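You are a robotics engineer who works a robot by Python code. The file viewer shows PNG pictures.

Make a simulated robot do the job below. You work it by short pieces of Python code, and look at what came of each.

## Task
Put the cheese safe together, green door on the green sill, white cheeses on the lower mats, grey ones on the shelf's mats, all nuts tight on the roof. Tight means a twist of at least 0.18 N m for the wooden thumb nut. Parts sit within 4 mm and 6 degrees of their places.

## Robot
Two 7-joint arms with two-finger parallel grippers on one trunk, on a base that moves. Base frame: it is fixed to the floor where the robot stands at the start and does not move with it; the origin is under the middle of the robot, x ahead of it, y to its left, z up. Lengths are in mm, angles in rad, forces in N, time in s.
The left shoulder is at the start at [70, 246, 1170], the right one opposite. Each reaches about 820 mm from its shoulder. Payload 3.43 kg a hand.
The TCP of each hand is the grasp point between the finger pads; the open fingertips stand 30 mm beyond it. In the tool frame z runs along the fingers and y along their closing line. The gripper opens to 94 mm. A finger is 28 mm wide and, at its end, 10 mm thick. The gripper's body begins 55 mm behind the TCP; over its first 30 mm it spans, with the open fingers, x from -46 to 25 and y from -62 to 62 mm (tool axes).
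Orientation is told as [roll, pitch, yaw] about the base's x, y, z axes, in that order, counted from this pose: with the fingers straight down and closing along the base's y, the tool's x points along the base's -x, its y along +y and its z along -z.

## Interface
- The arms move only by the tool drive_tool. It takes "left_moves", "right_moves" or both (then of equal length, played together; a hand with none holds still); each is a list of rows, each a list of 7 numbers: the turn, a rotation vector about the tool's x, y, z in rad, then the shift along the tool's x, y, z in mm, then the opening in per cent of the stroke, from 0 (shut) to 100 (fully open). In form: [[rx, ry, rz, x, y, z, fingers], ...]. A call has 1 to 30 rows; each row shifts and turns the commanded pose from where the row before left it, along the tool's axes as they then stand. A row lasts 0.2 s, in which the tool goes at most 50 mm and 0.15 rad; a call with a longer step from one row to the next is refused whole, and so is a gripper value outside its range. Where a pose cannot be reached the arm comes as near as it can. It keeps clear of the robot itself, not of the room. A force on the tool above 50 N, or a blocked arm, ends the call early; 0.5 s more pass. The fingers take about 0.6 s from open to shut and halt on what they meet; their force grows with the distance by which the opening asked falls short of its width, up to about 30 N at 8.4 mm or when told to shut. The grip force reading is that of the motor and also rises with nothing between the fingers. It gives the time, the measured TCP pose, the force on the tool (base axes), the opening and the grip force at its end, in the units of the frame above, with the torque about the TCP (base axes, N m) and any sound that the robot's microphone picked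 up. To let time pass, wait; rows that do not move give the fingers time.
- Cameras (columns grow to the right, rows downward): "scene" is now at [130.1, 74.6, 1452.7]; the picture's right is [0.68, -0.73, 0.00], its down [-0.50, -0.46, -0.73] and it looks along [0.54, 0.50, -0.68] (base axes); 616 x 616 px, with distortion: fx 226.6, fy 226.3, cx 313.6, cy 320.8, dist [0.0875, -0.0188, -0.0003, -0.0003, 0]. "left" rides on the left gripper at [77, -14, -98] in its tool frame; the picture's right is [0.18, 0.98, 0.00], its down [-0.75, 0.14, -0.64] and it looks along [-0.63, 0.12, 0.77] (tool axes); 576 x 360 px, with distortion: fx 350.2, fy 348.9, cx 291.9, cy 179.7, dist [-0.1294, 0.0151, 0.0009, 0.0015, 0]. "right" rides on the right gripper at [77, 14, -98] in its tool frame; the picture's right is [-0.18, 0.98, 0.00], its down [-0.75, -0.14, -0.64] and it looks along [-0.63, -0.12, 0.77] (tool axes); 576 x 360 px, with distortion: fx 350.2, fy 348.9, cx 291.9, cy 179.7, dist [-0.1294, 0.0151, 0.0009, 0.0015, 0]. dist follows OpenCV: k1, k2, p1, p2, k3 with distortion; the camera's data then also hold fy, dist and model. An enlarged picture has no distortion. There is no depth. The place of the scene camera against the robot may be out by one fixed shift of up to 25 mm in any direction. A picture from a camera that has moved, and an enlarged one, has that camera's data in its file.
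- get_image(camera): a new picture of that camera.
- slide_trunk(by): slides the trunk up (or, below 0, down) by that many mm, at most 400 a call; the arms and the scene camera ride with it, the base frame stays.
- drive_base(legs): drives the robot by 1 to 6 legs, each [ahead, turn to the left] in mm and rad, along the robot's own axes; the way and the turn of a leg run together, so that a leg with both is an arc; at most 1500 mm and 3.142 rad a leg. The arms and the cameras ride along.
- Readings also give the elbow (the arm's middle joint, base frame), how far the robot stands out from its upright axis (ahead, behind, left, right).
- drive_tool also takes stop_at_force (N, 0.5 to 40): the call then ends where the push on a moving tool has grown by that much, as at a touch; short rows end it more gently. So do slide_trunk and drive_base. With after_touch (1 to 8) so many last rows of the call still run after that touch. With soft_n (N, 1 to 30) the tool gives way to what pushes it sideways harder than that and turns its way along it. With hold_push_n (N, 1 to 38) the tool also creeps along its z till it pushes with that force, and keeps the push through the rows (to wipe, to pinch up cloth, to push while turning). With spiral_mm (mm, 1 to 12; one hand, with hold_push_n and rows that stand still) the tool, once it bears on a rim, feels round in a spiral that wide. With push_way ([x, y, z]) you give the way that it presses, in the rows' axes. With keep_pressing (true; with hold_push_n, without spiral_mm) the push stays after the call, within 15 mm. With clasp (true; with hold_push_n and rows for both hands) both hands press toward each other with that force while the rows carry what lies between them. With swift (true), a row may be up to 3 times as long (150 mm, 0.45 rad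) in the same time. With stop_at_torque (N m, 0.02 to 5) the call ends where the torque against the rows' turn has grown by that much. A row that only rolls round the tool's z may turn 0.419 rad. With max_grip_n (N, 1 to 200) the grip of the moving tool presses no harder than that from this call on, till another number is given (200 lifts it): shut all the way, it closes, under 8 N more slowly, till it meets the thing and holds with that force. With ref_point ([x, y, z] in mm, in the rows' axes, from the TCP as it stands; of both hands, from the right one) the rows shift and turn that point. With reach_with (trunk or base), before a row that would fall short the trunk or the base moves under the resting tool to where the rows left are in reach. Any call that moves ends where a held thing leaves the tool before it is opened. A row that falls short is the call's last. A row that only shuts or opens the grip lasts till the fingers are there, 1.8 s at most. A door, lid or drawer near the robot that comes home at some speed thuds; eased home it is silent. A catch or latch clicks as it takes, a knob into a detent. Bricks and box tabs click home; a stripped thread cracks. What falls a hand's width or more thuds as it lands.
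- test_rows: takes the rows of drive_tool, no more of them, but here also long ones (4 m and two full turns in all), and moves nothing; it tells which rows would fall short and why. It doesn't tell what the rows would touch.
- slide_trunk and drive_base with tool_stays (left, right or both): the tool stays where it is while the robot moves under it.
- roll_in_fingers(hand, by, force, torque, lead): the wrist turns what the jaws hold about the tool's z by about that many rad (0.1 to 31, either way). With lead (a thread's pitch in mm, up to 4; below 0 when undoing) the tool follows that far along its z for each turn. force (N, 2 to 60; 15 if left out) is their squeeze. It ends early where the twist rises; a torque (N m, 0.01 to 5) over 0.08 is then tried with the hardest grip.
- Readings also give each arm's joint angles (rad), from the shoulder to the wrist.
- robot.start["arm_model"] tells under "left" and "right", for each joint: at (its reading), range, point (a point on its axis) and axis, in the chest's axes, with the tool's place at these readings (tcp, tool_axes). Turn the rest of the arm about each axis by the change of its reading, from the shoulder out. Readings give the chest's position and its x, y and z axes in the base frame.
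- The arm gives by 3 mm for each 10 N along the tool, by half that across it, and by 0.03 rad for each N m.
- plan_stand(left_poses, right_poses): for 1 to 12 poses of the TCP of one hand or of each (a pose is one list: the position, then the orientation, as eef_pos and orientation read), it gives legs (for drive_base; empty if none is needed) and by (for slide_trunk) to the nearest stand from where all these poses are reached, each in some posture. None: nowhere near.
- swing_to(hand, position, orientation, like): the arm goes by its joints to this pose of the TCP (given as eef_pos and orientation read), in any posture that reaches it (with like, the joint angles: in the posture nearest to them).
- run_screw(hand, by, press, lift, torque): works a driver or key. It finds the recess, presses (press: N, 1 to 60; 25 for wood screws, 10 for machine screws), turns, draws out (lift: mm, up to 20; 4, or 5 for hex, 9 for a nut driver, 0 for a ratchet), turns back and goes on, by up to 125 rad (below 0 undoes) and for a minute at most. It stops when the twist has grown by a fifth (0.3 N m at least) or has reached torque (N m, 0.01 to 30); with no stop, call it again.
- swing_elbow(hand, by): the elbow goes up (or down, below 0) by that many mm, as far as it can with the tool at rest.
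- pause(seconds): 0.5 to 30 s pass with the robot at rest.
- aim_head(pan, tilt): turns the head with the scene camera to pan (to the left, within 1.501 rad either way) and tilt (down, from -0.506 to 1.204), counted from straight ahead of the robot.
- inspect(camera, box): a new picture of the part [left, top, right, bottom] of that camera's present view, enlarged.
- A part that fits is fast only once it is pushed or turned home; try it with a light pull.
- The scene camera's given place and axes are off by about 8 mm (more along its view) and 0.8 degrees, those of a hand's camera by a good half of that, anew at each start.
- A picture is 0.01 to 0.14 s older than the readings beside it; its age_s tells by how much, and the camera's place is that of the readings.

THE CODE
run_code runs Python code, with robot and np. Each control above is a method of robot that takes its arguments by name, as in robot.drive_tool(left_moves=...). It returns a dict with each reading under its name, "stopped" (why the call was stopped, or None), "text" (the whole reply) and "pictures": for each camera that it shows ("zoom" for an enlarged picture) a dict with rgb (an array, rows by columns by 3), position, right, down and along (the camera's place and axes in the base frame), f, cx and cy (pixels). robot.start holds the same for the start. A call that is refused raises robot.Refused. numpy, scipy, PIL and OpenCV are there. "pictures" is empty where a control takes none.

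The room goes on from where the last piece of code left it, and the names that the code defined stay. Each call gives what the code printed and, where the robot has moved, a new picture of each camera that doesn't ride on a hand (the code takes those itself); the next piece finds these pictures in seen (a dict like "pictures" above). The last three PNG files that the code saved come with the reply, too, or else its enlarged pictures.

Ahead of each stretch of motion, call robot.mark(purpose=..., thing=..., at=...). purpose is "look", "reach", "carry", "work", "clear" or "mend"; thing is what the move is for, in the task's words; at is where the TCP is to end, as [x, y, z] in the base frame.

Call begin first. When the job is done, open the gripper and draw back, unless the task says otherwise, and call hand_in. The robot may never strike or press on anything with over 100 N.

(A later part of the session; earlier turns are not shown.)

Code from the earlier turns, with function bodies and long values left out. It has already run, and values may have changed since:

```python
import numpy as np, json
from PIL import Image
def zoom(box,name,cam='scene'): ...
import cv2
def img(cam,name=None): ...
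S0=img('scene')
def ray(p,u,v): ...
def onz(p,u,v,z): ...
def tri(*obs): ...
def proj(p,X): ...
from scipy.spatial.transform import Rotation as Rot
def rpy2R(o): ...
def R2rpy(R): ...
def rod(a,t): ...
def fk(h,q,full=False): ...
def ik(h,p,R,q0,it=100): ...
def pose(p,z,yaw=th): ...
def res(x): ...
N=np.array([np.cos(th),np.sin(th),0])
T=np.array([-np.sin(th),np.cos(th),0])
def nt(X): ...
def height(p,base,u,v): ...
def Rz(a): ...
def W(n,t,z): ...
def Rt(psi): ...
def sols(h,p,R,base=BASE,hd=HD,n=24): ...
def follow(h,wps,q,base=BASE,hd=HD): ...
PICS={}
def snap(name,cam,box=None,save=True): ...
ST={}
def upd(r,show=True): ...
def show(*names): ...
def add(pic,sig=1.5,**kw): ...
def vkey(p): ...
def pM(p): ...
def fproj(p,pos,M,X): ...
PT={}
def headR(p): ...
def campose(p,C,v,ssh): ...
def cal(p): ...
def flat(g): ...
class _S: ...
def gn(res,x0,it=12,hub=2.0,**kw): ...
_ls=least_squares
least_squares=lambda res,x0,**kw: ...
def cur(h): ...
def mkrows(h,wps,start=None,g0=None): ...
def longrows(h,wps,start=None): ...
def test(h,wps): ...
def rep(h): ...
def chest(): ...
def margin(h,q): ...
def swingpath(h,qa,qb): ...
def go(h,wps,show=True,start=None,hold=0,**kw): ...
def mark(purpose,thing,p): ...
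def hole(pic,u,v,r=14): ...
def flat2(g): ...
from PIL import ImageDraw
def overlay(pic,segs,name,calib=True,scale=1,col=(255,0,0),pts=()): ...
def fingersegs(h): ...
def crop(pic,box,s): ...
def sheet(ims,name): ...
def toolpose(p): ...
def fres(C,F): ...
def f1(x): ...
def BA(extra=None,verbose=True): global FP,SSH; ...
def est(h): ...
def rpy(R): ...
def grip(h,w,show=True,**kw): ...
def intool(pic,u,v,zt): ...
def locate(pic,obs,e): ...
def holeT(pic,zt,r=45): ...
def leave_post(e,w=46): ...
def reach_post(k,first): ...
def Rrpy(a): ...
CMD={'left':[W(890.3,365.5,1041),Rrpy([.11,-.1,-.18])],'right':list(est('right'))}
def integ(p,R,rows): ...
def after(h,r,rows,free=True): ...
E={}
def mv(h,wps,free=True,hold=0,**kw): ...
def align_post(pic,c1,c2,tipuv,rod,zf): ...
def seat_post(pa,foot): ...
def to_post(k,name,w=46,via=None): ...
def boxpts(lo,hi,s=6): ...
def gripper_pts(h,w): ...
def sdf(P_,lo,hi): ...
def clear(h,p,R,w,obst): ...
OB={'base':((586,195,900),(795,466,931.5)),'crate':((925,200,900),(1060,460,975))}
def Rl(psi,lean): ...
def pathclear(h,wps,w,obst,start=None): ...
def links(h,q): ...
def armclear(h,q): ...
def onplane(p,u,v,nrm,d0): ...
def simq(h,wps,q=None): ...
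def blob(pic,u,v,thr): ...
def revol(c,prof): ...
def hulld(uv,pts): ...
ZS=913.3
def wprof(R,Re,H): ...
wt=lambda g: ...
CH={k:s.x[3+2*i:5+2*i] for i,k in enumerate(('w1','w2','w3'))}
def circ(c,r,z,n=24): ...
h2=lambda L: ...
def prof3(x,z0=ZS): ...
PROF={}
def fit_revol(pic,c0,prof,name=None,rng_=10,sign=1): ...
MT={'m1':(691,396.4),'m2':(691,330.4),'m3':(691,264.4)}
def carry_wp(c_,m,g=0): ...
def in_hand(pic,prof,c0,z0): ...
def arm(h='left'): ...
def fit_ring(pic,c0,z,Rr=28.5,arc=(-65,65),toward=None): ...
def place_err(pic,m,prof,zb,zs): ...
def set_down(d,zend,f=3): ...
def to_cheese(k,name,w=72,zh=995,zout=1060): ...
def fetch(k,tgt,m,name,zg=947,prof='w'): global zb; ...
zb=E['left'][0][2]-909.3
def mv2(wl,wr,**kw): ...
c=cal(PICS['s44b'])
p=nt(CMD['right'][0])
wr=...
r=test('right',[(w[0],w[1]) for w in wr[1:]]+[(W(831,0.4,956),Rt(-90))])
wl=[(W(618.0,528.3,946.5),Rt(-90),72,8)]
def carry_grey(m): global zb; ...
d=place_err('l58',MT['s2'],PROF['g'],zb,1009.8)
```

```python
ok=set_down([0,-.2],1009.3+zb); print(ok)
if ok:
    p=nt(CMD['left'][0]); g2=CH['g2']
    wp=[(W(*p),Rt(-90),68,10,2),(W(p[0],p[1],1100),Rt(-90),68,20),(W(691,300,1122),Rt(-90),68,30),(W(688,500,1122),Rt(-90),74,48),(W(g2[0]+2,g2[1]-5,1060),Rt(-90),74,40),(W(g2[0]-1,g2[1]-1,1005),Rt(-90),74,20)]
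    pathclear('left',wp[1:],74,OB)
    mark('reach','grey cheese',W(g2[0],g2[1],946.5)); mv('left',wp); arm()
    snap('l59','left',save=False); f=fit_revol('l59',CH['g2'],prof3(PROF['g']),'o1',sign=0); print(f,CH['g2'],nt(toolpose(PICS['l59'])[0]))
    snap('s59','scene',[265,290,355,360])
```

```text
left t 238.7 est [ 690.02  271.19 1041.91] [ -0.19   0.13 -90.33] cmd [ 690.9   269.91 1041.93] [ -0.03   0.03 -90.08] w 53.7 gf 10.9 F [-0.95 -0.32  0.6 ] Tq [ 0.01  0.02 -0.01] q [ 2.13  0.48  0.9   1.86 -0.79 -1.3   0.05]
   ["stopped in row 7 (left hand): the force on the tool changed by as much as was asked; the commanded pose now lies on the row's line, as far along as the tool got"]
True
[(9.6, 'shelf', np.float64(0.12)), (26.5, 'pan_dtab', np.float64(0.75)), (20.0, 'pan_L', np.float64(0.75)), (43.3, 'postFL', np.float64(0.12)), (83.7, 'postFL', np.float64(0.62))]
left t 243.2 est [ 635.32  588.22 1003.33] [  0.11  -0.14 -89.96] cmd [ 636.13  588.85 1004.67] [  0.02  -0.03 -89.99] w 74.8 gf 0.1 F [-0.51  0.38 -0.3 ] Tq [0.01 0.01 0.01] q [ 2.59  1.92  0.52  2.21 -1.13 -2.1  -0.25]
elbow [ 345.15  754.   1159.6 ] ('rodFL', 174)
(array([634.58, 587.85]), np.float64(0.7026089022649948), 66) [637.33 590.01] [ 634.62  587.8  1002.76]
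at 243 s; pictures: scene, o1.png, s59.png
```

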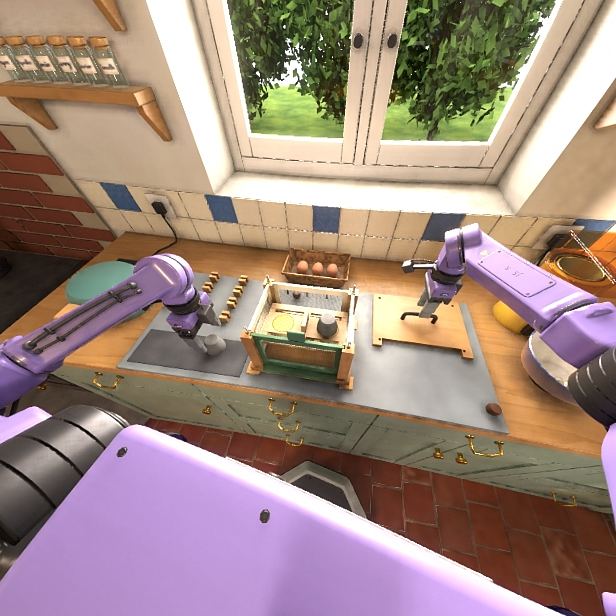

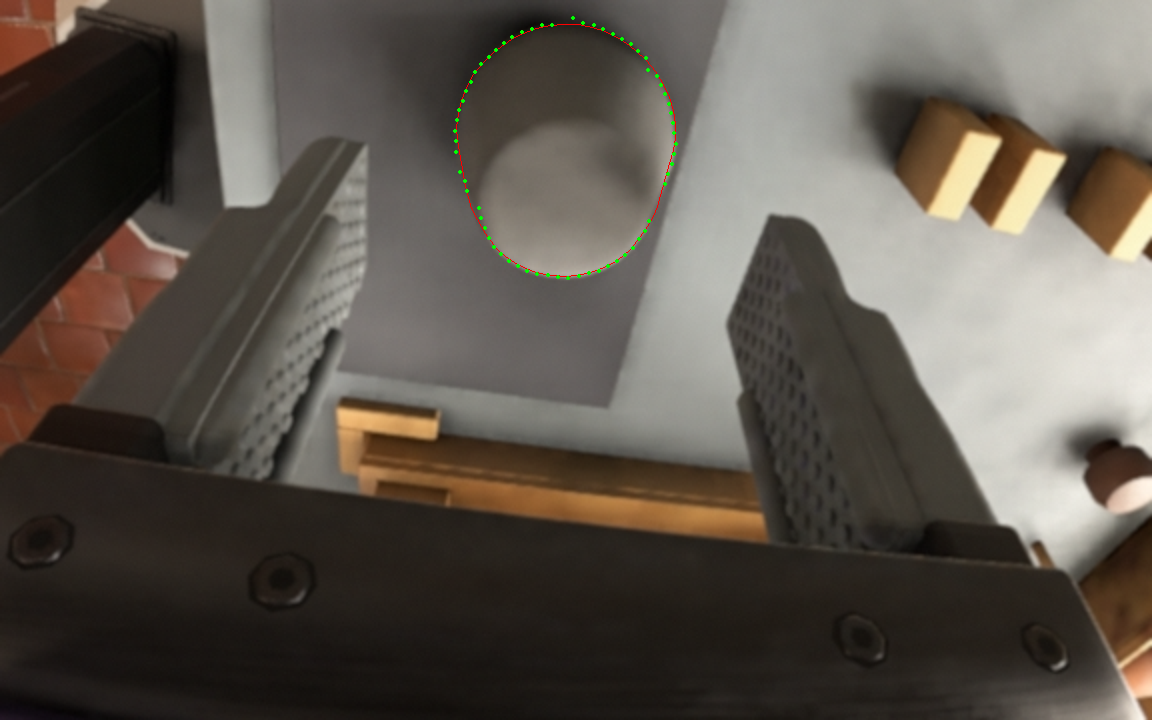

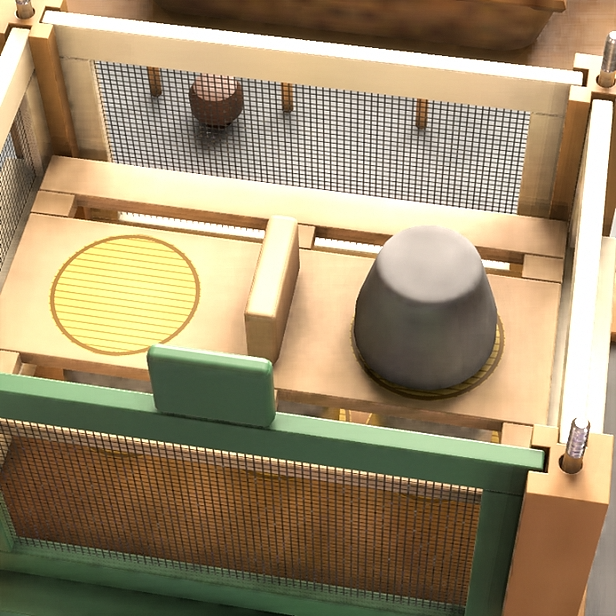

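```python
print(fit_revol('s59',MT['s2'],prof3(PROF['g'],1009.5),None,sign=0),fit_ring('s59',MT['s1'],1009.8,arc=(-175,175)))
mv('left',[(W(635.5,588.4,946.8),Rt(-90),72,17)])
carry_grey(MT['s1'])
snap('l60','left',save=False); d=place_err('l60',MT['s1'],PROF['g'],zb,1009.8); print(d,zb)
```

```text
(array([691.22, 271.27]), np.float64(1.086740865325737), 67) (array([690.96, 390.27]), np.float64(0.17067512896968395), 27)
left t 244.6 est [635.28 589.26 945.69] [  0.    -0.08 -89.95] cmd [635.46 588.57 946.58] [  0.    -0.02 -89.99] w 73.2 gf 0.2 F [-0.38 -0.19  2.2 ] Tq [0.02 0.1  0.02] q [ 2.64  2.    0.33  2.15 -1.35 -1.96 -0.37]
left t 246.0 ntz [634.75 589.58 945.7 ] rpy deg [  0.    -0.06 -89.91] w 53.9 gf 10.4 F [-1.17  0.92  3.2 ] Tq [-0.06  0.05  0.02] q [ 2.64  1.99  0.33  2.15 -1.35 -1.96 -0.36] stop: None
[(81.1, 'ledgeL', np.float64(0.12)), (83.1, 'postFL', np.float64(0.25)), (45.6, 'pan_L', np.float64(1.0)), (26.5, 'pan_L', np.float64(0.75)), (34.6, 'pan_L', np.float64(0.5)), (18.4, 'shelf', np.float64(1.0)), (3.4, 'shelf', np.float64(1.0))]
every row is in reach
left t 250.1 est [ 691.33  390.55 1058.67] [ -0.05  -0.01 -89.97] cmd [ 691.23  390.59 1058.13] [ -0.01  -0.   -89.99] w 53.6 gf 10.7 F [-0.44  0.25 -1.6 ] Tq [-0.   -0.01 -0.01] q [ 2.29  0.87  0.76  2.05 -0.86 -1.41 -0.08]
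elbow [ 520.3   655.48 1365.3 ] ('pan_dtab', 172)
in hand [-0.02 -1.04] 0.75 mat seen [689.48 388.86] 0.06 27 tool [ 691.65  390.86 1058.14]
[-2.15 -0.96] 32.39791079860356
at 250 s; pictures: scene, o1.png
```

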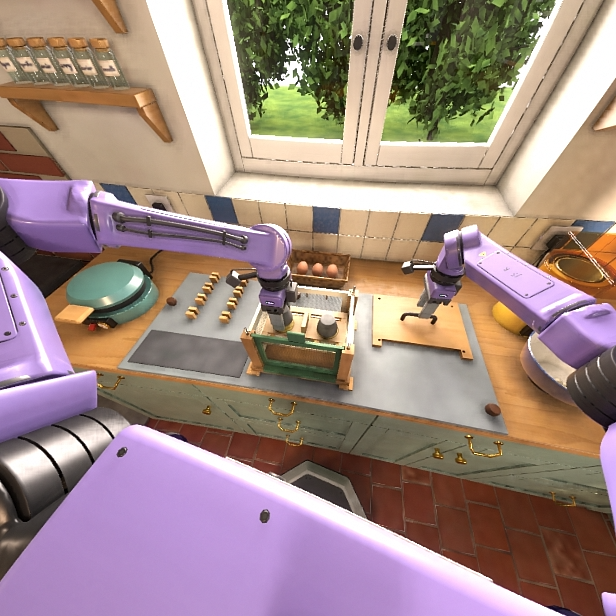

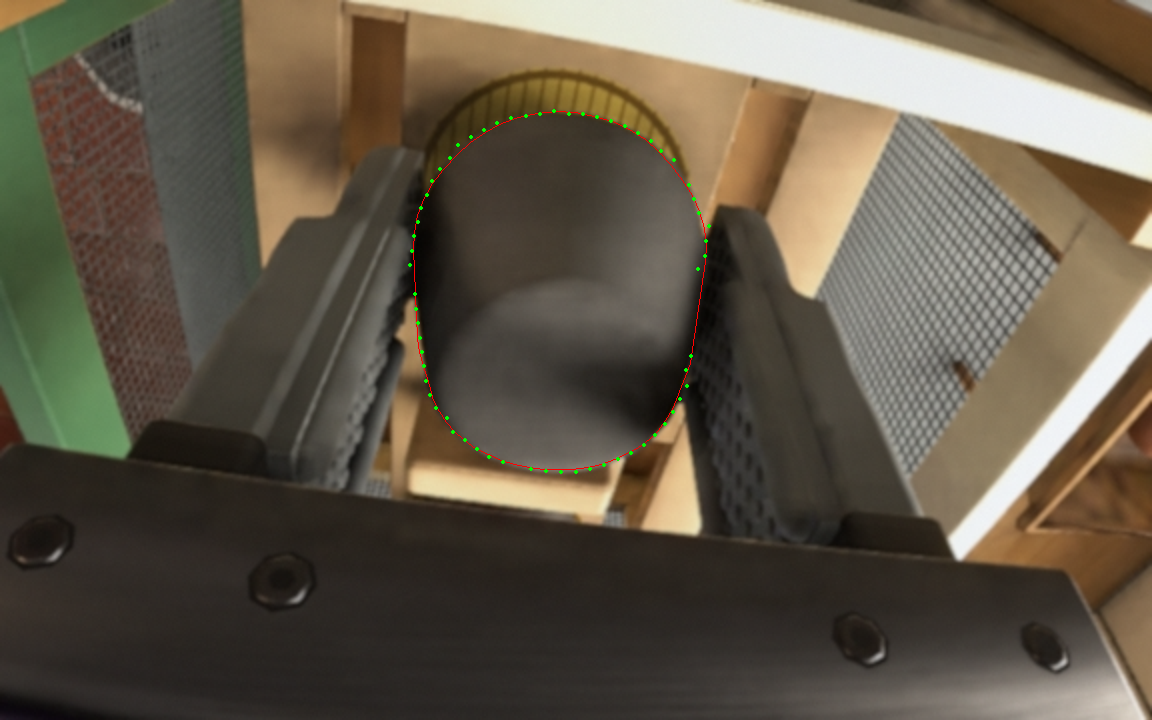

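```python
ok=set_down([-1.7,-.9],1009.3+zb); print(ok)
c=cal(PICS['r57']); tp=nt(toolpose(PICS['r57'])[0]); print('right tool',tp)
snap('r61','right',[230,0,350,200])
print([nt(onz(c,*uv,952.5)) for uv in [(272,0),(288,90),(303,165)]])
```

```text
left t 252.2 est [ 689.45  392.04 1041.91] [  0.01  -0.04 -89.95] cmd [ 689.53  389.69 1041.9 ] [ -0.01  -0.   -89.99] w 53.6 gf 10.9 F [-0.38  0.76  0.3 ] Tq [-0.01 -0.02  0.02] q [ 2.24  0.88  0.76  2.05 -0.92 -1.38 -0.07]
   ["stopped in row 7 (left hand): the force on the tool changed by as much as was asked; the commanded pose now lies on the row's line, as far along as the tool got"]
True
right tool [ 830.97    1.26 1002.25]
[array([830.56,  42.88, 952.5 ]), array([829.64,   4.7 , 952.5 ]), array([829.53, -37.58, 952.5 ])]
at 252 s; pictures: scene, r61.png
```

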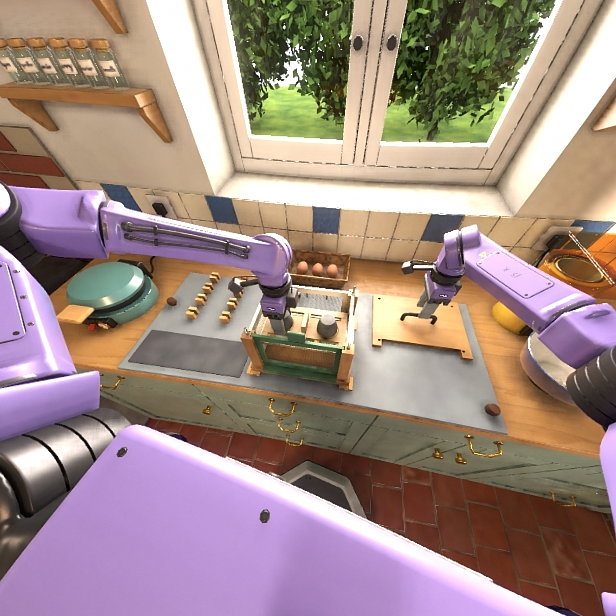

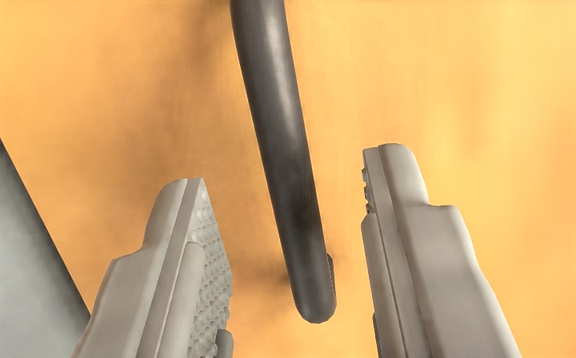

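```python
q=intool('r61',0,0,None); print('rib end',onplane(q,197,242,np.array([0,1.,0]),-(33.7/2-2)),onplane(q,366,213,np.array([0,1.,0]),(33.7/2-2)),'tip',onplane(q,201,177,np.array([0,1.,0]),-(33.7/2+.6)))
# waffle iron: rim and top seen by scene, left and right cameras
for z in(930,960,990):
    print(z,[nt(onz(cal(PICS['l3']),*uv,z)).round() for uv in[(305,225),(310,255)]],[nt(onz(cal(PICS['d2r']),*uv,z)).round() for uv in[(296,225),(300,243)]],nt(onz(cal(PICS['sF']),190,70,z)).round(),nt(onz(cal(PICS['sF']),125,30,z)).round())
snap('s61','scene',[50,240,200,390])
```

```text
rib end [ 14.62 -14.85   1.25] [ 35.65  14.85 -34.14] tip [ 14.47 -17.45  28.42]
930 [array([762., 876., 930.]), array([845., 890., 930.])] [array([828., 895., 930.]), array([862., 933., 930.])] [794. 854. 930.] [825. 931. 930.]
960 [array([730., 873., 960.]), array([806., 886., 960.])] [array([802., 875., 960.]), array([834., 909., 960.])] [770. 823. 960.] [801. 895. 960.]
990 [array([697., 870., 990.]), array([767., 882., 990.])] [array([777., 854., 990.]), array([806., 886., 990.])] [747. 791. 990.] [776. 860. 990.]
at 252 s; pictures: s61.png
```

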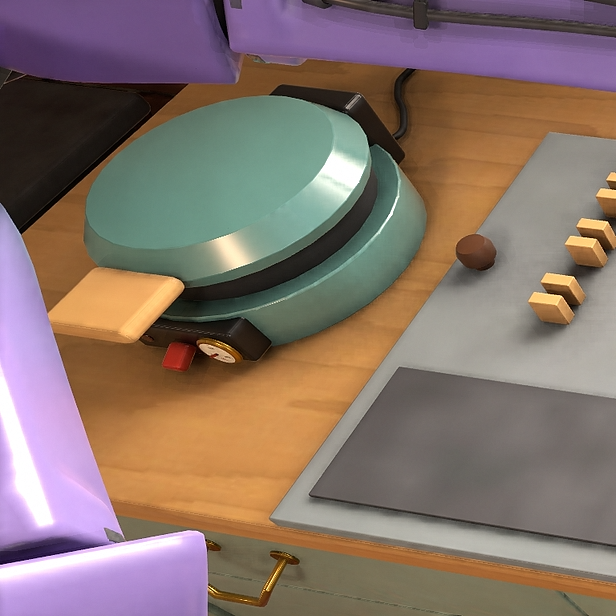

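```python
OB['waffle']=((660,872,900),(900,1100,995))
p=nt(CMD['left'][0]); n4=nt(PT['n4'])
wl=[(W(*p),Rt(-90),68,10,2),(W(p[0],p[1],1100),Rt(-90),68,20),(W(692,420,1124),Rt(-90),68,30),(W(700,540,1124),Rt(-85),56,45),(W(n4[0]-3,n4[1]-10,1030),Rt(-5),42,40),(W(n4[0],n4[1],988),Rt(0),42,20)]
pathclear('left',wl[1:]+[(W(n4[0],n4[1],944),Rt(0))],68,OB); simq('left',wl[1:]+[(W(n4[0],n4[1],944),Rt(0))])
r=test('left',[(w[0],w[1]) for w in wl[1:]]+[(W(n4[0],n4[1],944),Rt(0))]); assert 'every row' in r['text']
wr=[(W(830.3,0.3,969.5),Rt(-90),26,6)]
mark('reach','roof (right hand) and thumb nut (left hand)',W(830.3,0.3,969.5))
mv2(wl,wr); arm('left'); arm('right')
snap('s62','scene',[262,285,355,365]); snap('r62','right'); snap('l62','left',[226,30,336,130])
```

```text
[(9.6, 'shelf', np.float64(0.12)), (21.6, 'pan_L', np.float64(0.75)), (22.0, 'pan_L', np.float64(0.12)), (34.6, 'waffle', np.float64(1.0)), (18.7, 'waffle', np.float64(1.0)), (8.7, 'waffle', np.float64(1.0))]
0.0 [ 2.36  0.88  0.79  2.04 -0.74 -1.51 -0.06] elbow [ 510.  660. 1378.] ('pan_dtab', 207)
0.0 [ 2.45  0.97  0.77  2.04 -0.69 -1.62 -0.09] elbow [ 489.  681. 1374.] ('rodFL', 234)
0.0 [ 2.61  1.33  0.62  2.   -0.74 -1.89 -0.15] elbow [ 430.  740. 1312.] ('rodBL', 248)
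0.0 [ 2.33  1.28  0.46  1.18 -0.77 -1.56  0.28] elbow [ 453.  733. 1296.] ('rodFL', 318)
0.0 [ 2.16  1.23  0.47  1.1  -0.73 -1.42  0.24] elbow [ 470.  725. 1288.] ('rodFL', 314)
0.0 [ 1.99  1.19  0.5   1.04 -0.69 -1.29  0.16] elbow [ 485.  717. 1275.] ('rodFL', 305)
every row is in reach
left t 257.5 est [778.67 802.82 986.22] [-0.08  0.01 -0.22] cmd [778.06 802.37 987.64] [-0.02  0.   -0.04] w 42.0 F [-0.85  0.6   1.2 ] q [ 2.13  1.23  0.5   1.09 -0.73 -1.42  0.24] None
right t 257.5 est [830.47   0.04 970.93] [ -0.16   0.09 -89.74] cmd [830.33   0.25 969.79] [ -0.03   0.02 -89.95] w 26.0 F [-0.22  0.28  0.2 ] q [ 1.44  0.28  1.5   0.84  1.03  1.7  -1.68] None
elbow [ 471.65  726.57 1286.5 ] ('rodFL', 314)
elbow [ 517.38 -104.45 1214.9 ] ('postBR', 224)
at 257 s; pictures: scene, s62.png, r62.png, l62.png
```

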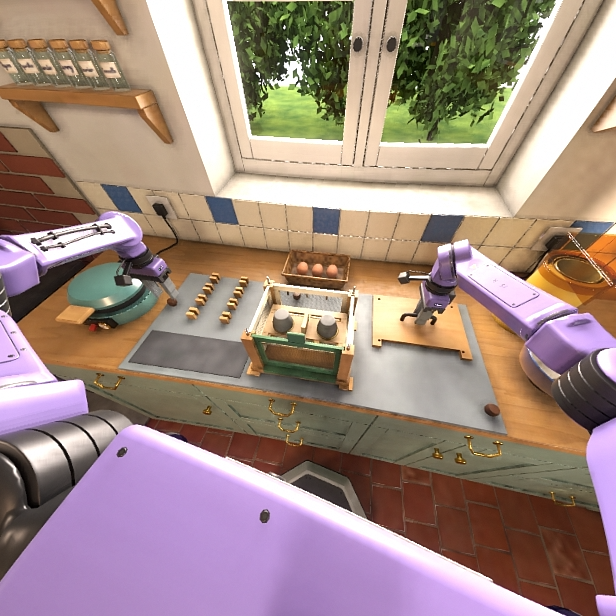

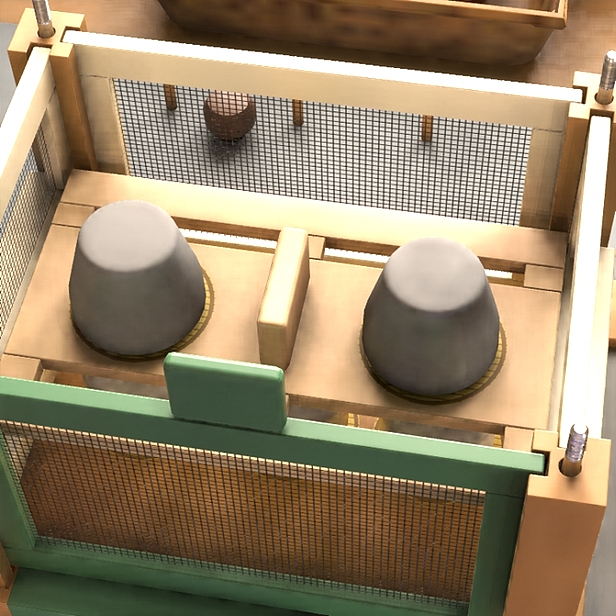

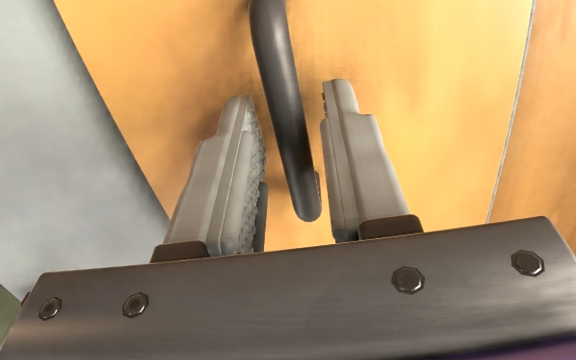

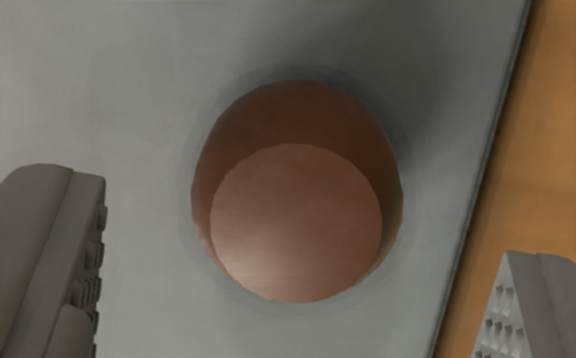

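```python
for k in('s1','s2'):
    f=fit_revol('s62',MT[k],prof3(PROF['g'],1009.5),None,sign=0); print(k,f,f[0]-MT[k])
def zoomat(name,cam,X,size=24,save=False):
    c=snap(name,cam,save=False); u,v=proj(cal(c),X)[0]
    Hh,Ww=c['rgb'].shape[:2]; sx=size*Ww/Hh
    u=np.clip(u,sx/2,Ww-sx/2); v=np.clip(v,size/2,Hh-size/2)
    return snap(name,cam,[u-sx/2,v-size/2,u+sx/2,v+size/2],save=save)
def tile(names,out,size=400,pts=None):
    ims=[]
    for i,n in enumerate(names):
        im=Image.fromarray(PICS[n]['rgb']).copy()
        if pts is not None and pts[i] is not None:
            d=ImageDraw.Draw(im); u,v=pts[i]; d.line([(u-12,v),(u+12,v)],fill=(255,0,0)); d.line([(u,v-12),(u,v+12)],fill=(255,0,0))
        ims.append(im)
    w,h=ims[0].size; o=Image.new('RGB',(2*w,h*((len(ims)+1)//2)))
    for i,im in enumerate(ims): o.paste(im,((i%2)*w,(i//2)*h))
    o.save(out+'.png')
RK=('BL','BR','FL','FR')
for k in RK: zoomat('tip'+k,'scene',PT['t'+k]-[0,0,8],20)
tile(['tip'+k for k in RK],'tips',pts=[proj(cal(PICS['tip'+k]),PT['t'+k])[0] for k in RK])
print([proj(cal(PICS['tip'+k]),PT['t'+k])[0] for k in RK])
grip('right',0); E['right']=est('right'); print(nt(E['right'][0]),rpy(E['right'][1]))
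snap('r63','right')
```

```text
s1 (array([690.45, 391.1 ]), np.float64(0.6752390510439454), 69) [-0.75  0.5 ]
s2 (array([691.64, 271.28]), np.float64(0.8390634010512485), 67) [0.44 0.98]
[array([298.81, 272.97]), array([314.53, 272.95]), array([295.14, 268.47]), array([312.93, 278.  ])]
right t 258.0 ntz [830.76   0.29 971.2 ] rpy deg [ -0.17   0.   -89.68] w 11.6 gf 29.7 F [-0.85  0.6   0.8 ] Tq [-0.02  0.03 -0.03] q [ 1.44  0.28  1.5   0.84  1.03  1.7  -1.68] stop: None
[830.52   0.22 971.04] [ -0.2    0.03 -89.75]
at 258 s; pictures: scene, tips.png, r63.png
```

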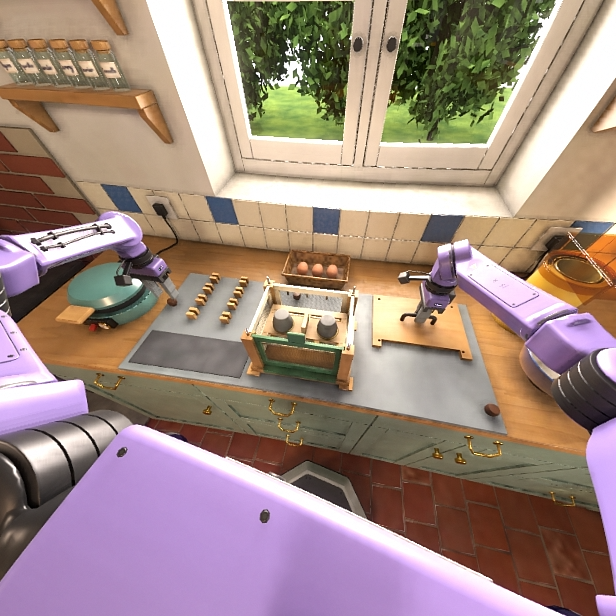

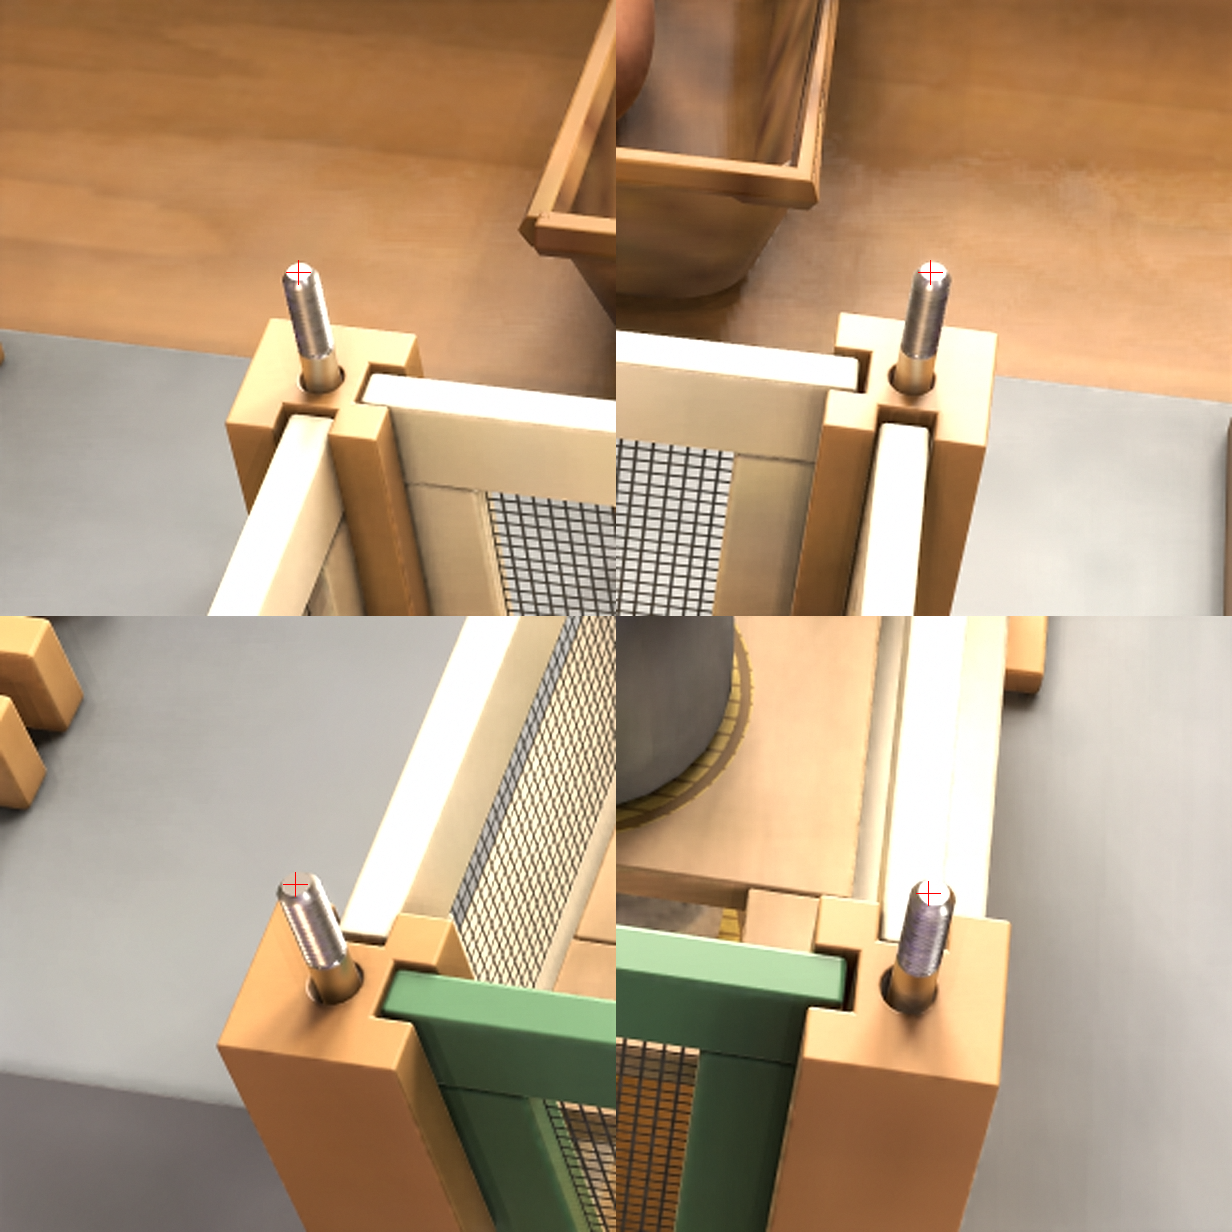

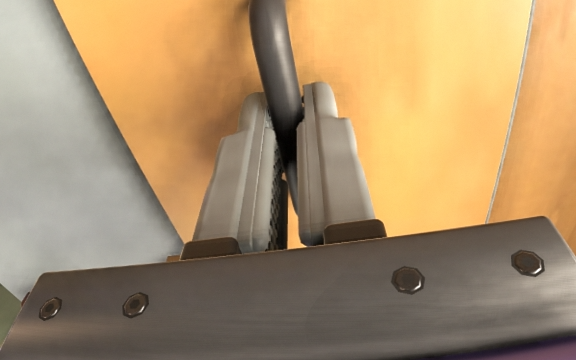

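```python
TIP={k:onz(cal(PICS['tip'+k]),*uv,1095.7) for k,uv in zip(RK,[(299,272),(315.5,271),(296,267),(316,277)])}
print({k:nt(v) for k,v in TIP.items()})
p=CMD['right'][0].copy(); Rd=CMD['right'][1].copy()
wp=[(p+[0,0,24],Rd,0,8),(W(815,3,1140),Rd,0,30),(W(790,35,1182),Rd,0,25),(W(700,315,1182),Rd,0,32),(W(695.2,330,1178),Rd,0,12),(W(695.2,330,1165.5),Rd,0,7)]
r=test('right',[(w[0],w[1]) for w in wp]+[(W(695,330,1128),Rd)]); assert 'every row' in r['text']
mark('carry','roof',W(695,330,1133)); mv('right',wp); arm('right')
snap('s64','scene',[230,240,380,390]); snap('r64','right')
```

```text
{'BL': array([ 775.8,  445.5, 1095.7]), 'BR': array([ 776.56,  215.45, 1095.7 ]), 'FL': array([ 605.81,  445.21, 1095.7 ]), 'FR': array([ 606.17,  214.95, 1095.7 ])}
every row is in reach
right t 264.0 est [ 694.41  330.86 1166.52] [ -0.17   0.04 -89.75] cmd [ 695.04  330.17 1165.7 ] [ -0.06   0.02 -89.91] w 11.6 gf 30.4 F [ 0.51 -0.06 -4.5 ] Tq [ 0.01  0.01 -0.02] q [ 1.78 -0.24  1.64  1.02  1.03  2.09 -1.17]
elbow [ 523.46   44.02 1312.7 ] ('rodFR', 243)
at 264 s; pictures: scene, s64.png, r64.png
```

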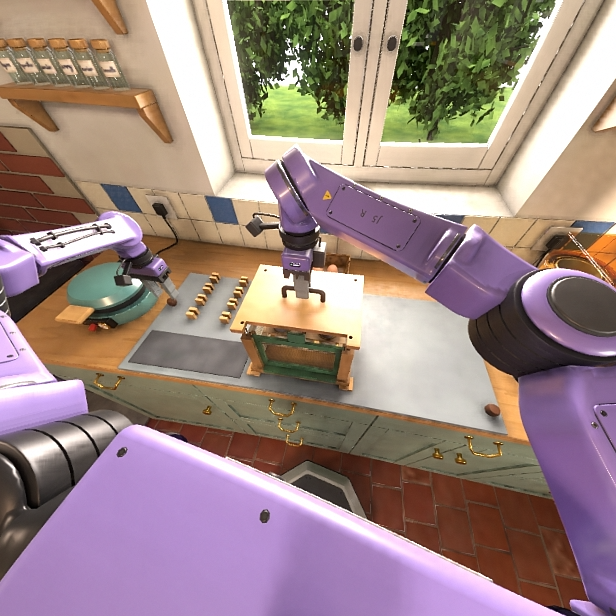

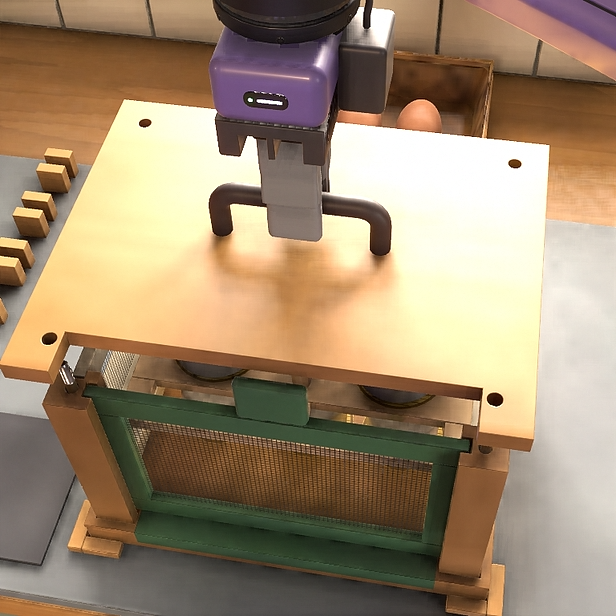

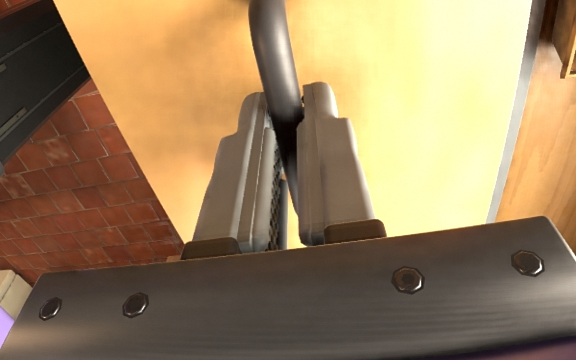

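```python
def roof_pose(ztop,out='holes'):
    H_={}; pp=[]
    for k in RK:
        P_=zoomat('h'+k,'scene',np.r_[TIP[k][:2],ztop],20); u,v=proj(cal(P_),np.r_[TIP[k][:2],ztop])[0]
        g=cv2.GaussianBlur(P_['rgb'].astype(np.float32).sum(2),(0,0),1.5); y0,x0=int(v)-45,int(u)-45
        a=g[y0:y0+90,x0:x0+90]; hi=np.percentile(a,85); m=(a<hi*.62).astype(np.uint8); n_,lab,st,ce=cv2.connectedComponentsWithStats(m)
        j=1+np.argmin(np.linalg.norm(ce[1:]-45,axis=1)); cc=max(cv2.findContours((lab==j).astype(np.uint8),cv2.RETR_EXTERNAL,cv2.CHAIN_APPROX_NONE)[0],key=len)
        (ex,ey),ax,_=cv2.fitEllipse(cc); H_[k]=(ex+x0,ey+y0); pp.append(H_[k])
        dia=max(ax)/P_['f']*((np.r_[TIP[k][:2],ztop]-cal(P_)['position'])@cal(P_)['along'])
        print(k,nt(onz(cal(P_),*H_[k],ztop)-TIP[k])[:2],'dia',round(dia,1))
    tile(['h'+k for k in RK],out,pts=pp)
    loc={'BL':(85,115),'BR':(85,-115),'FL':(-85,115),'FR':(-85,-115)}
    def f(x): return np.concatenate([proj(cal(PICS['h'+k]),W(*(x[:3]+Rot.from_rotvec(x[3:]).apply([*loc[k],0]))))[0]-H_[k] for k in RK])
    s=_ls(f,[691,330,ztop,0,0,0]); print('free fit',s.x[:3],np.degrees(s.x[3:]),s.fun)
    return H_
print('tips centre',np.mean([nt(v) for v in TIP.values()],0))
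loc={'BL':(85,115),'BR':(85,-115),'FL':(-85,115),'FR':(-85,-115)}
s=_ls(lambda x:np.concatenate([proj(cal(PICS['tip'+k]),W(*(x[:3]+Rot.from_rotvec(x[3:]).apply([*loc[k],0]))))[0]-uv for k,uv in zip(RK,[(299,272),(315.5,271),(296,267),(316,277)])]),[691,330,1095,0,0,0]); print('tips free fit',s.x[:3],np.degrees(s.x[3:]),s.fun)
H_=roof_pose(E['right'][0][2]-48.8)
```

```text
tips centre [ 691.08  330.28 1095.7 ]
tips free fit [ 690.77  330.21 1096.06] [-0.01 -0.01  0.13] [-0.24 -0.44  0.52  0.6   0.06  0.52 -0.3  -0.64]
BL [-0.35  1.04] dia 7.9
BR [-0.18  1.08] dia 7.9
FL [-0.13  0.88] dia 8.1
FR [0.51 0.89] dia 8.2
free fit [ 690.86  331.2  1117.98] [-0.02  0.14  0.23] [-0.07  0.13 -0.01 -0.11  0.05 -0.14  0.01  0.13]
at 264 s; pictures: holes.png
```

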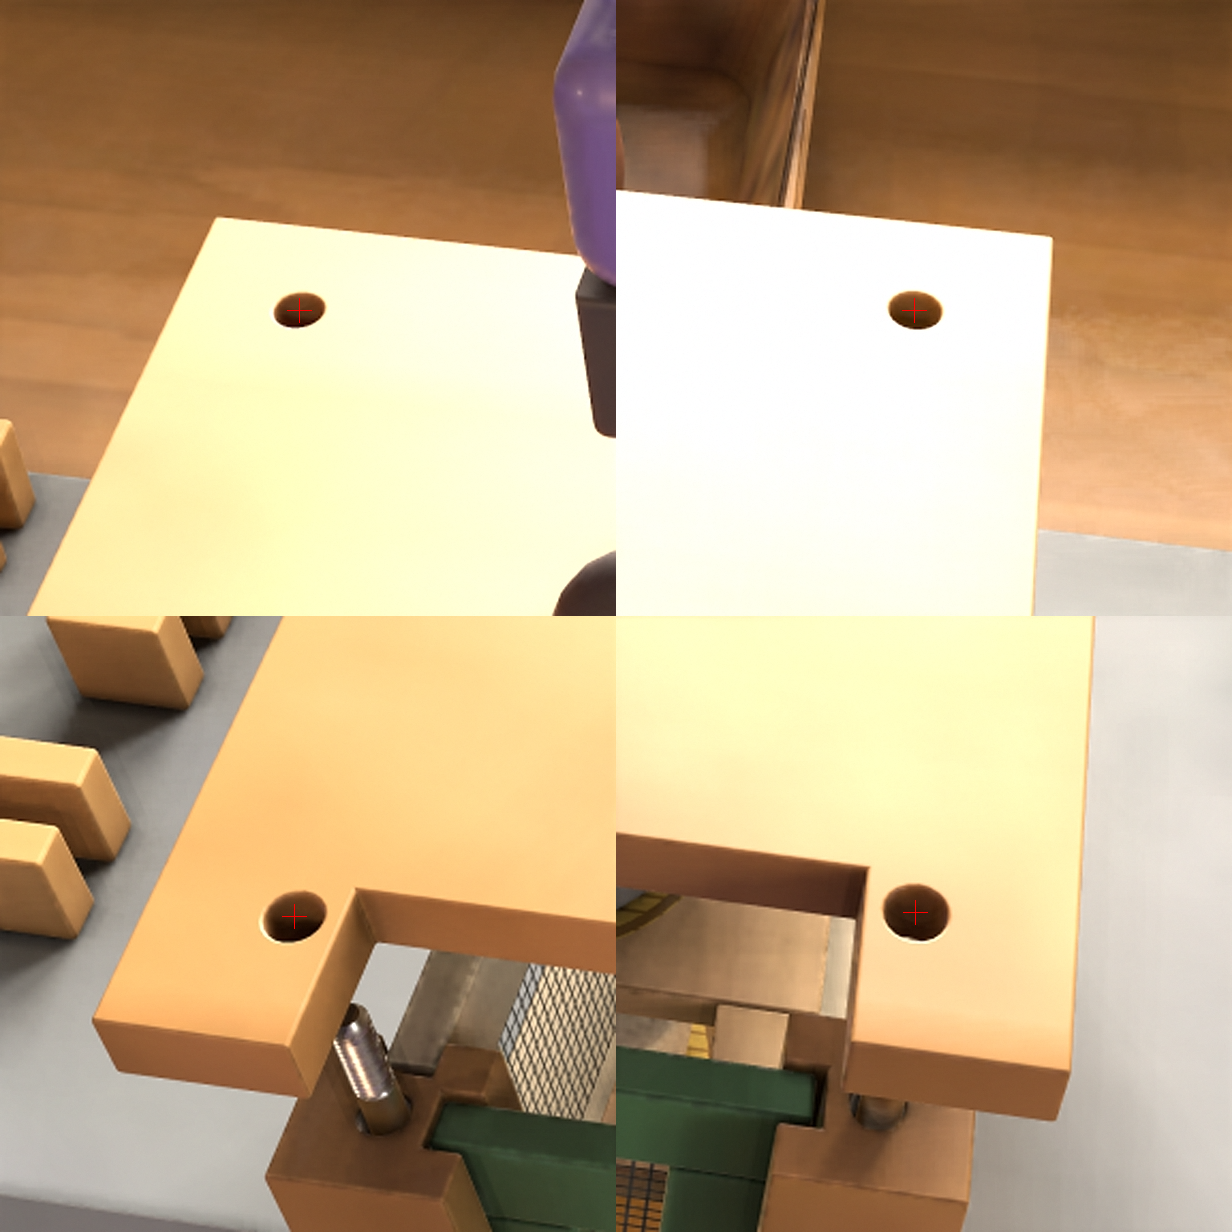

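```python
p=CMD['right'][0]+W(0.1,-0.8,0); Rd=Rz(np.radians(-.08))@CMD['right'][1]
mark('work','roof',[p[0],p[1],1133])
r=mv('right',[(p+[0,0,-2],Rd,0,2),([p[0],p[1],1125],Rd,0,3)],free=False,stop_at_force=7)
print('roof top',E['right'][0][2]-48.8)
snap('s65','scene',[230,250,380,400])
```

```text
right t 267.7 est [ 695.08  329.47 1132.28] [ -0.14  -0.02 -89.72] cmd [ 695.14  329.37 1132.29] [ -0.06   0.02 -89.99] w 11.6 gf 29.8 F [ 0.57 -0.51 -4.2 ] Tq [-0.01  0.06 -0.02] q [ 1.72 -0.22  1.62  1.07  1.01  2.03 -1.11]
   ["stopped in row 15 (right hand): the force on the tool changed by as much as was asked; the commanded pose now lies on the row's line, as far along as the tool got"]
roof top 1083.4830913082712
at 268 s; pictures: scene, s65.png
```

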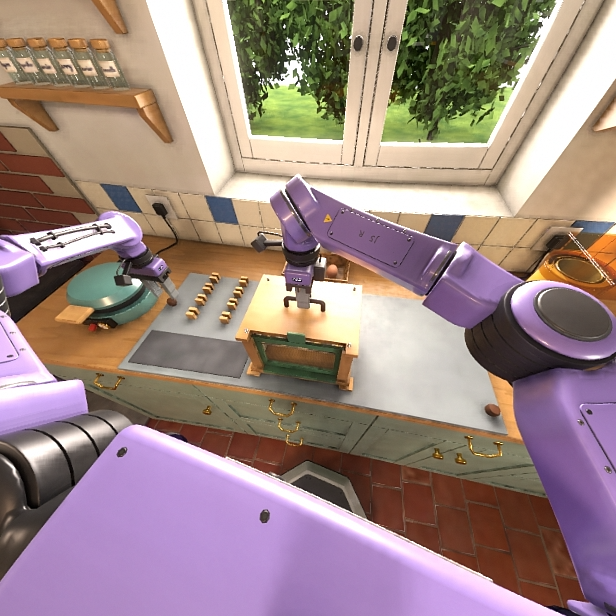

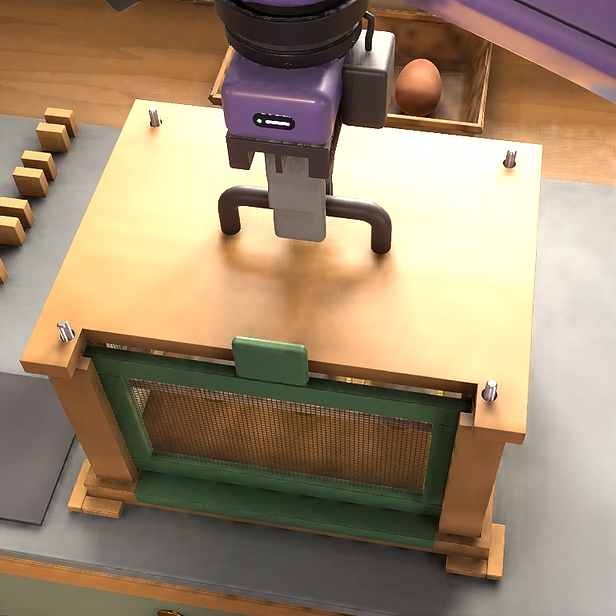

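```python
bo=[('s3',[(521,352),(530,333),(560,326),(600,338),(535,378),(570,398),(605,404)]),('r4',[(20,131),(60,152),(95,188),(113,222),(112,250),(90,267)]),('S0',[(489,335),(500,323),(540,323),(590,350),(604,375),(585,391),(540,383),(500,357)])]
PICS['S0']=S0
def fb(x):
    r=[]
    for pic,pp in bo:
        c=cal(PICS[pic]); r+=[np.linalg.norm(nt(onz(c,*uv,x[2]))[:2]-x[:2])-x[3] for uv in pp]
    return r
s=_ls(fb,[700,-380,1000,130]); print('bowl',s.x,np.abs(s.fun).max())
c=cal(PICS['l62']); X=nt(onz(c,296,222,934)); tp=nt(toolpose(PICS['l62'])[0]); print('nut4',X,'tool',tp,'top dia',172/c['f']*((W(*X)-c['position'])@c['along']))
```

```text
bowl [ 702.84 -312.4  1002.68  106.23] 22.141758950619334
nut4 [776.62 803.01 934.  ] tool [778.65 802.9  985.84] top dia 21.820408510395378
at 268 s; pictures: none, as the robot has not moved
```

```python
OB['roof']=((586,195,1071.5),(796,466,1083.6)); OB['rhandle']=((690,280,1083),(701,381,1119.5)); OB['bowl']=((610,-440,900),(830,-205,1010))
p=nt(CMD['right'][0]); n1=nt(PT['n1'])
wr=[(W(*p),Rt(-90),32,10,2),(W(p[0],p[1],1172),Rt(-90),36,20),(W(650,110,1172),Rt(-90),42,45),(W(n1[0]+3,n1[1]+15,1040),Rt(-90),42,45),(W(n1[0],n1[1],988),Rt(-90),42,20)]
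pathclear('right',wr[1:]+[(W(n1[0],n1[1],944),Rt(-90))],42,OB); simq('right',wr[1:]+[(W(n1[0],n1[1],944),Rt(-90))])
r=test('right',[(w[0],w[1]) for w in wr[1:]]+[(W(n1[0],n1[1],944),Rt(-90))]); assert 'every row' in r['text']
wl=[(W(776.3,802.5,945.5),Rt(0),38,6)]
mark('reach','thumb nuts',W(776.3,802.5,945.5))
mv2(wl,wr); arm('left'); arm('right')
snap('l66','left',[200,90,360,190]); snap('r66','right',[226,30,346,140]); snap('s66','scene',[230,250,380,400])
```

```text
[(15.1, 'rhandle', np.float64(0.12)), (22.8, 'rhandle', np.float64(0.25)), (64.1, 'bowl', np.float64(1.0)), (37.2, 'bowl', np.float64(1.0)), (17.1, 'bowl', np.float64(0.75))]
0.0 [ 1.8  -0.24  1.64  1.02  1.04  2.1  -1.17] elbow [ 524.   45. 1314.] ('rodFR', 248)
0.0 [ 1.78  0.54  1.66  1.8   1.06  2.13 -1.19] elbow [ 479. -173. 1307.] ('rodFR', 289)
0.0 [ 1.57  1.33  1.51  2.1   0.96  1.84 -1.53] elbow [ 299. -296. 1249.] ('postFR', 365)
0.0 [ 1.48  1.34  1.46  2.07  0.94  1.68 -1.5 ] elbow [ 294. -296. 1238.] ('postFR', 360)
0.0 [ 1.4   1.31  1.42  2.02  0.93  1.55 -1.44] elbow [ 302. -294. 1228.] ('postFR', 350)
every row is in reach
left t 272.7 est [776.5  802.47 944.14] [-0.25  0.21 -0.23] cmd [776.34 802.49 945.23] [-0.05  0.04 -0.05] w 38.5 F [ 0.28  0.85 -0.6 ] q [ 1.99  1.19  0.51  1.04 -0.69 -1.29  0.15] None
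right t 272.7 est [ 585.33 -142.26  986.76] [  0.29  -0.09 -89.69] cmd [ 585.77 -141.95  987.75] [  0.06  -0.02 -89.94] w 42.7 F [-0.13 -0.06 -1.1 ] q [ 1.53  1.34  1.4   2.07  0.96  1.66 -1.5 ] None
elbow [ 485.35  718.96 1273.  ] ('rodFL', 306)
elbow [ 294.02 -296.25 1241.4 ] ('postFR', 361)
at 273 s; pictures: scene, l66.png, r66.png, s66.png
```

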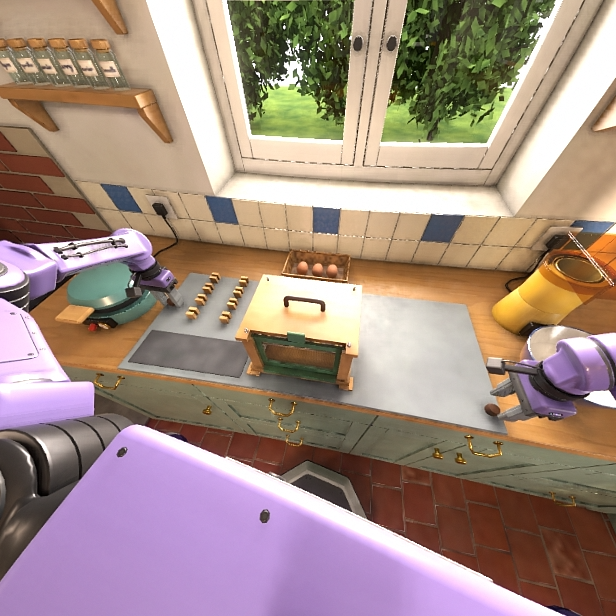

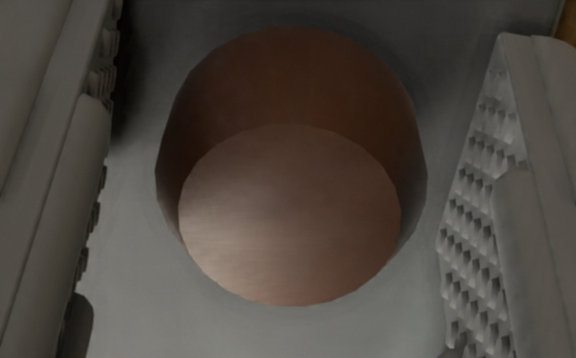

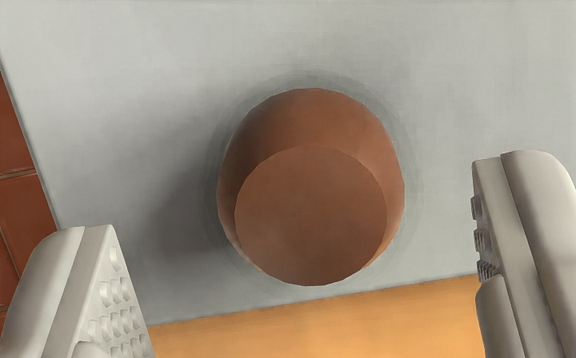

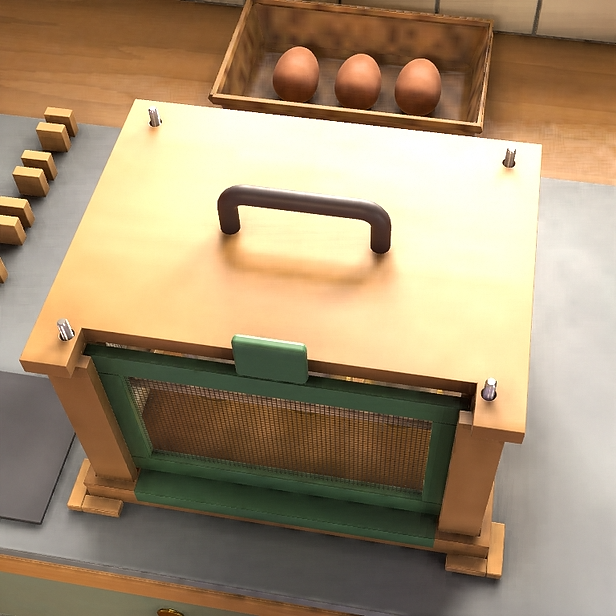

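```python
def nut_top(pic,pp,zt):
    q=intool(pic,0,0,None); a=np.linspace(0,2*np.pi,90,endpoint=False); pp=np.array(pp,float)
    def f(x): return np.r_[hulld(proj(q,np.stack([x[0]+x[3]*np.cos(a),x[1]+x[3]*np.sin(a),x[2]+0*a],1)),pp),(x[2]-zt)/.7,(x[3]-NR)/.07]
    s=_ls(f,[0,0,zt,NR]); return s.x
NR=10.92
print('left',E['left'][0][2]-934,nut_top('l66',[(178,213),(401,217),(289,124),(290,306),(210,150),(369,153),(368,280),(210,278)],E['left'][0][2]-934))
print('right',E['right'][0][2]-934,nut_top('r66',[(235,214),(387,216),(311,144),(311,286),(257,165),(365,166),(365,266),(257,265)],E['right'][0][2]-934))
```

```text
left 10.136353258977579 [-0.46  0.36  9.89 10.94]
right 52.75906774842042 [-1.    0.18 52.45 10.96]
at 273 s; pictures: none, as the robot has not moved
```

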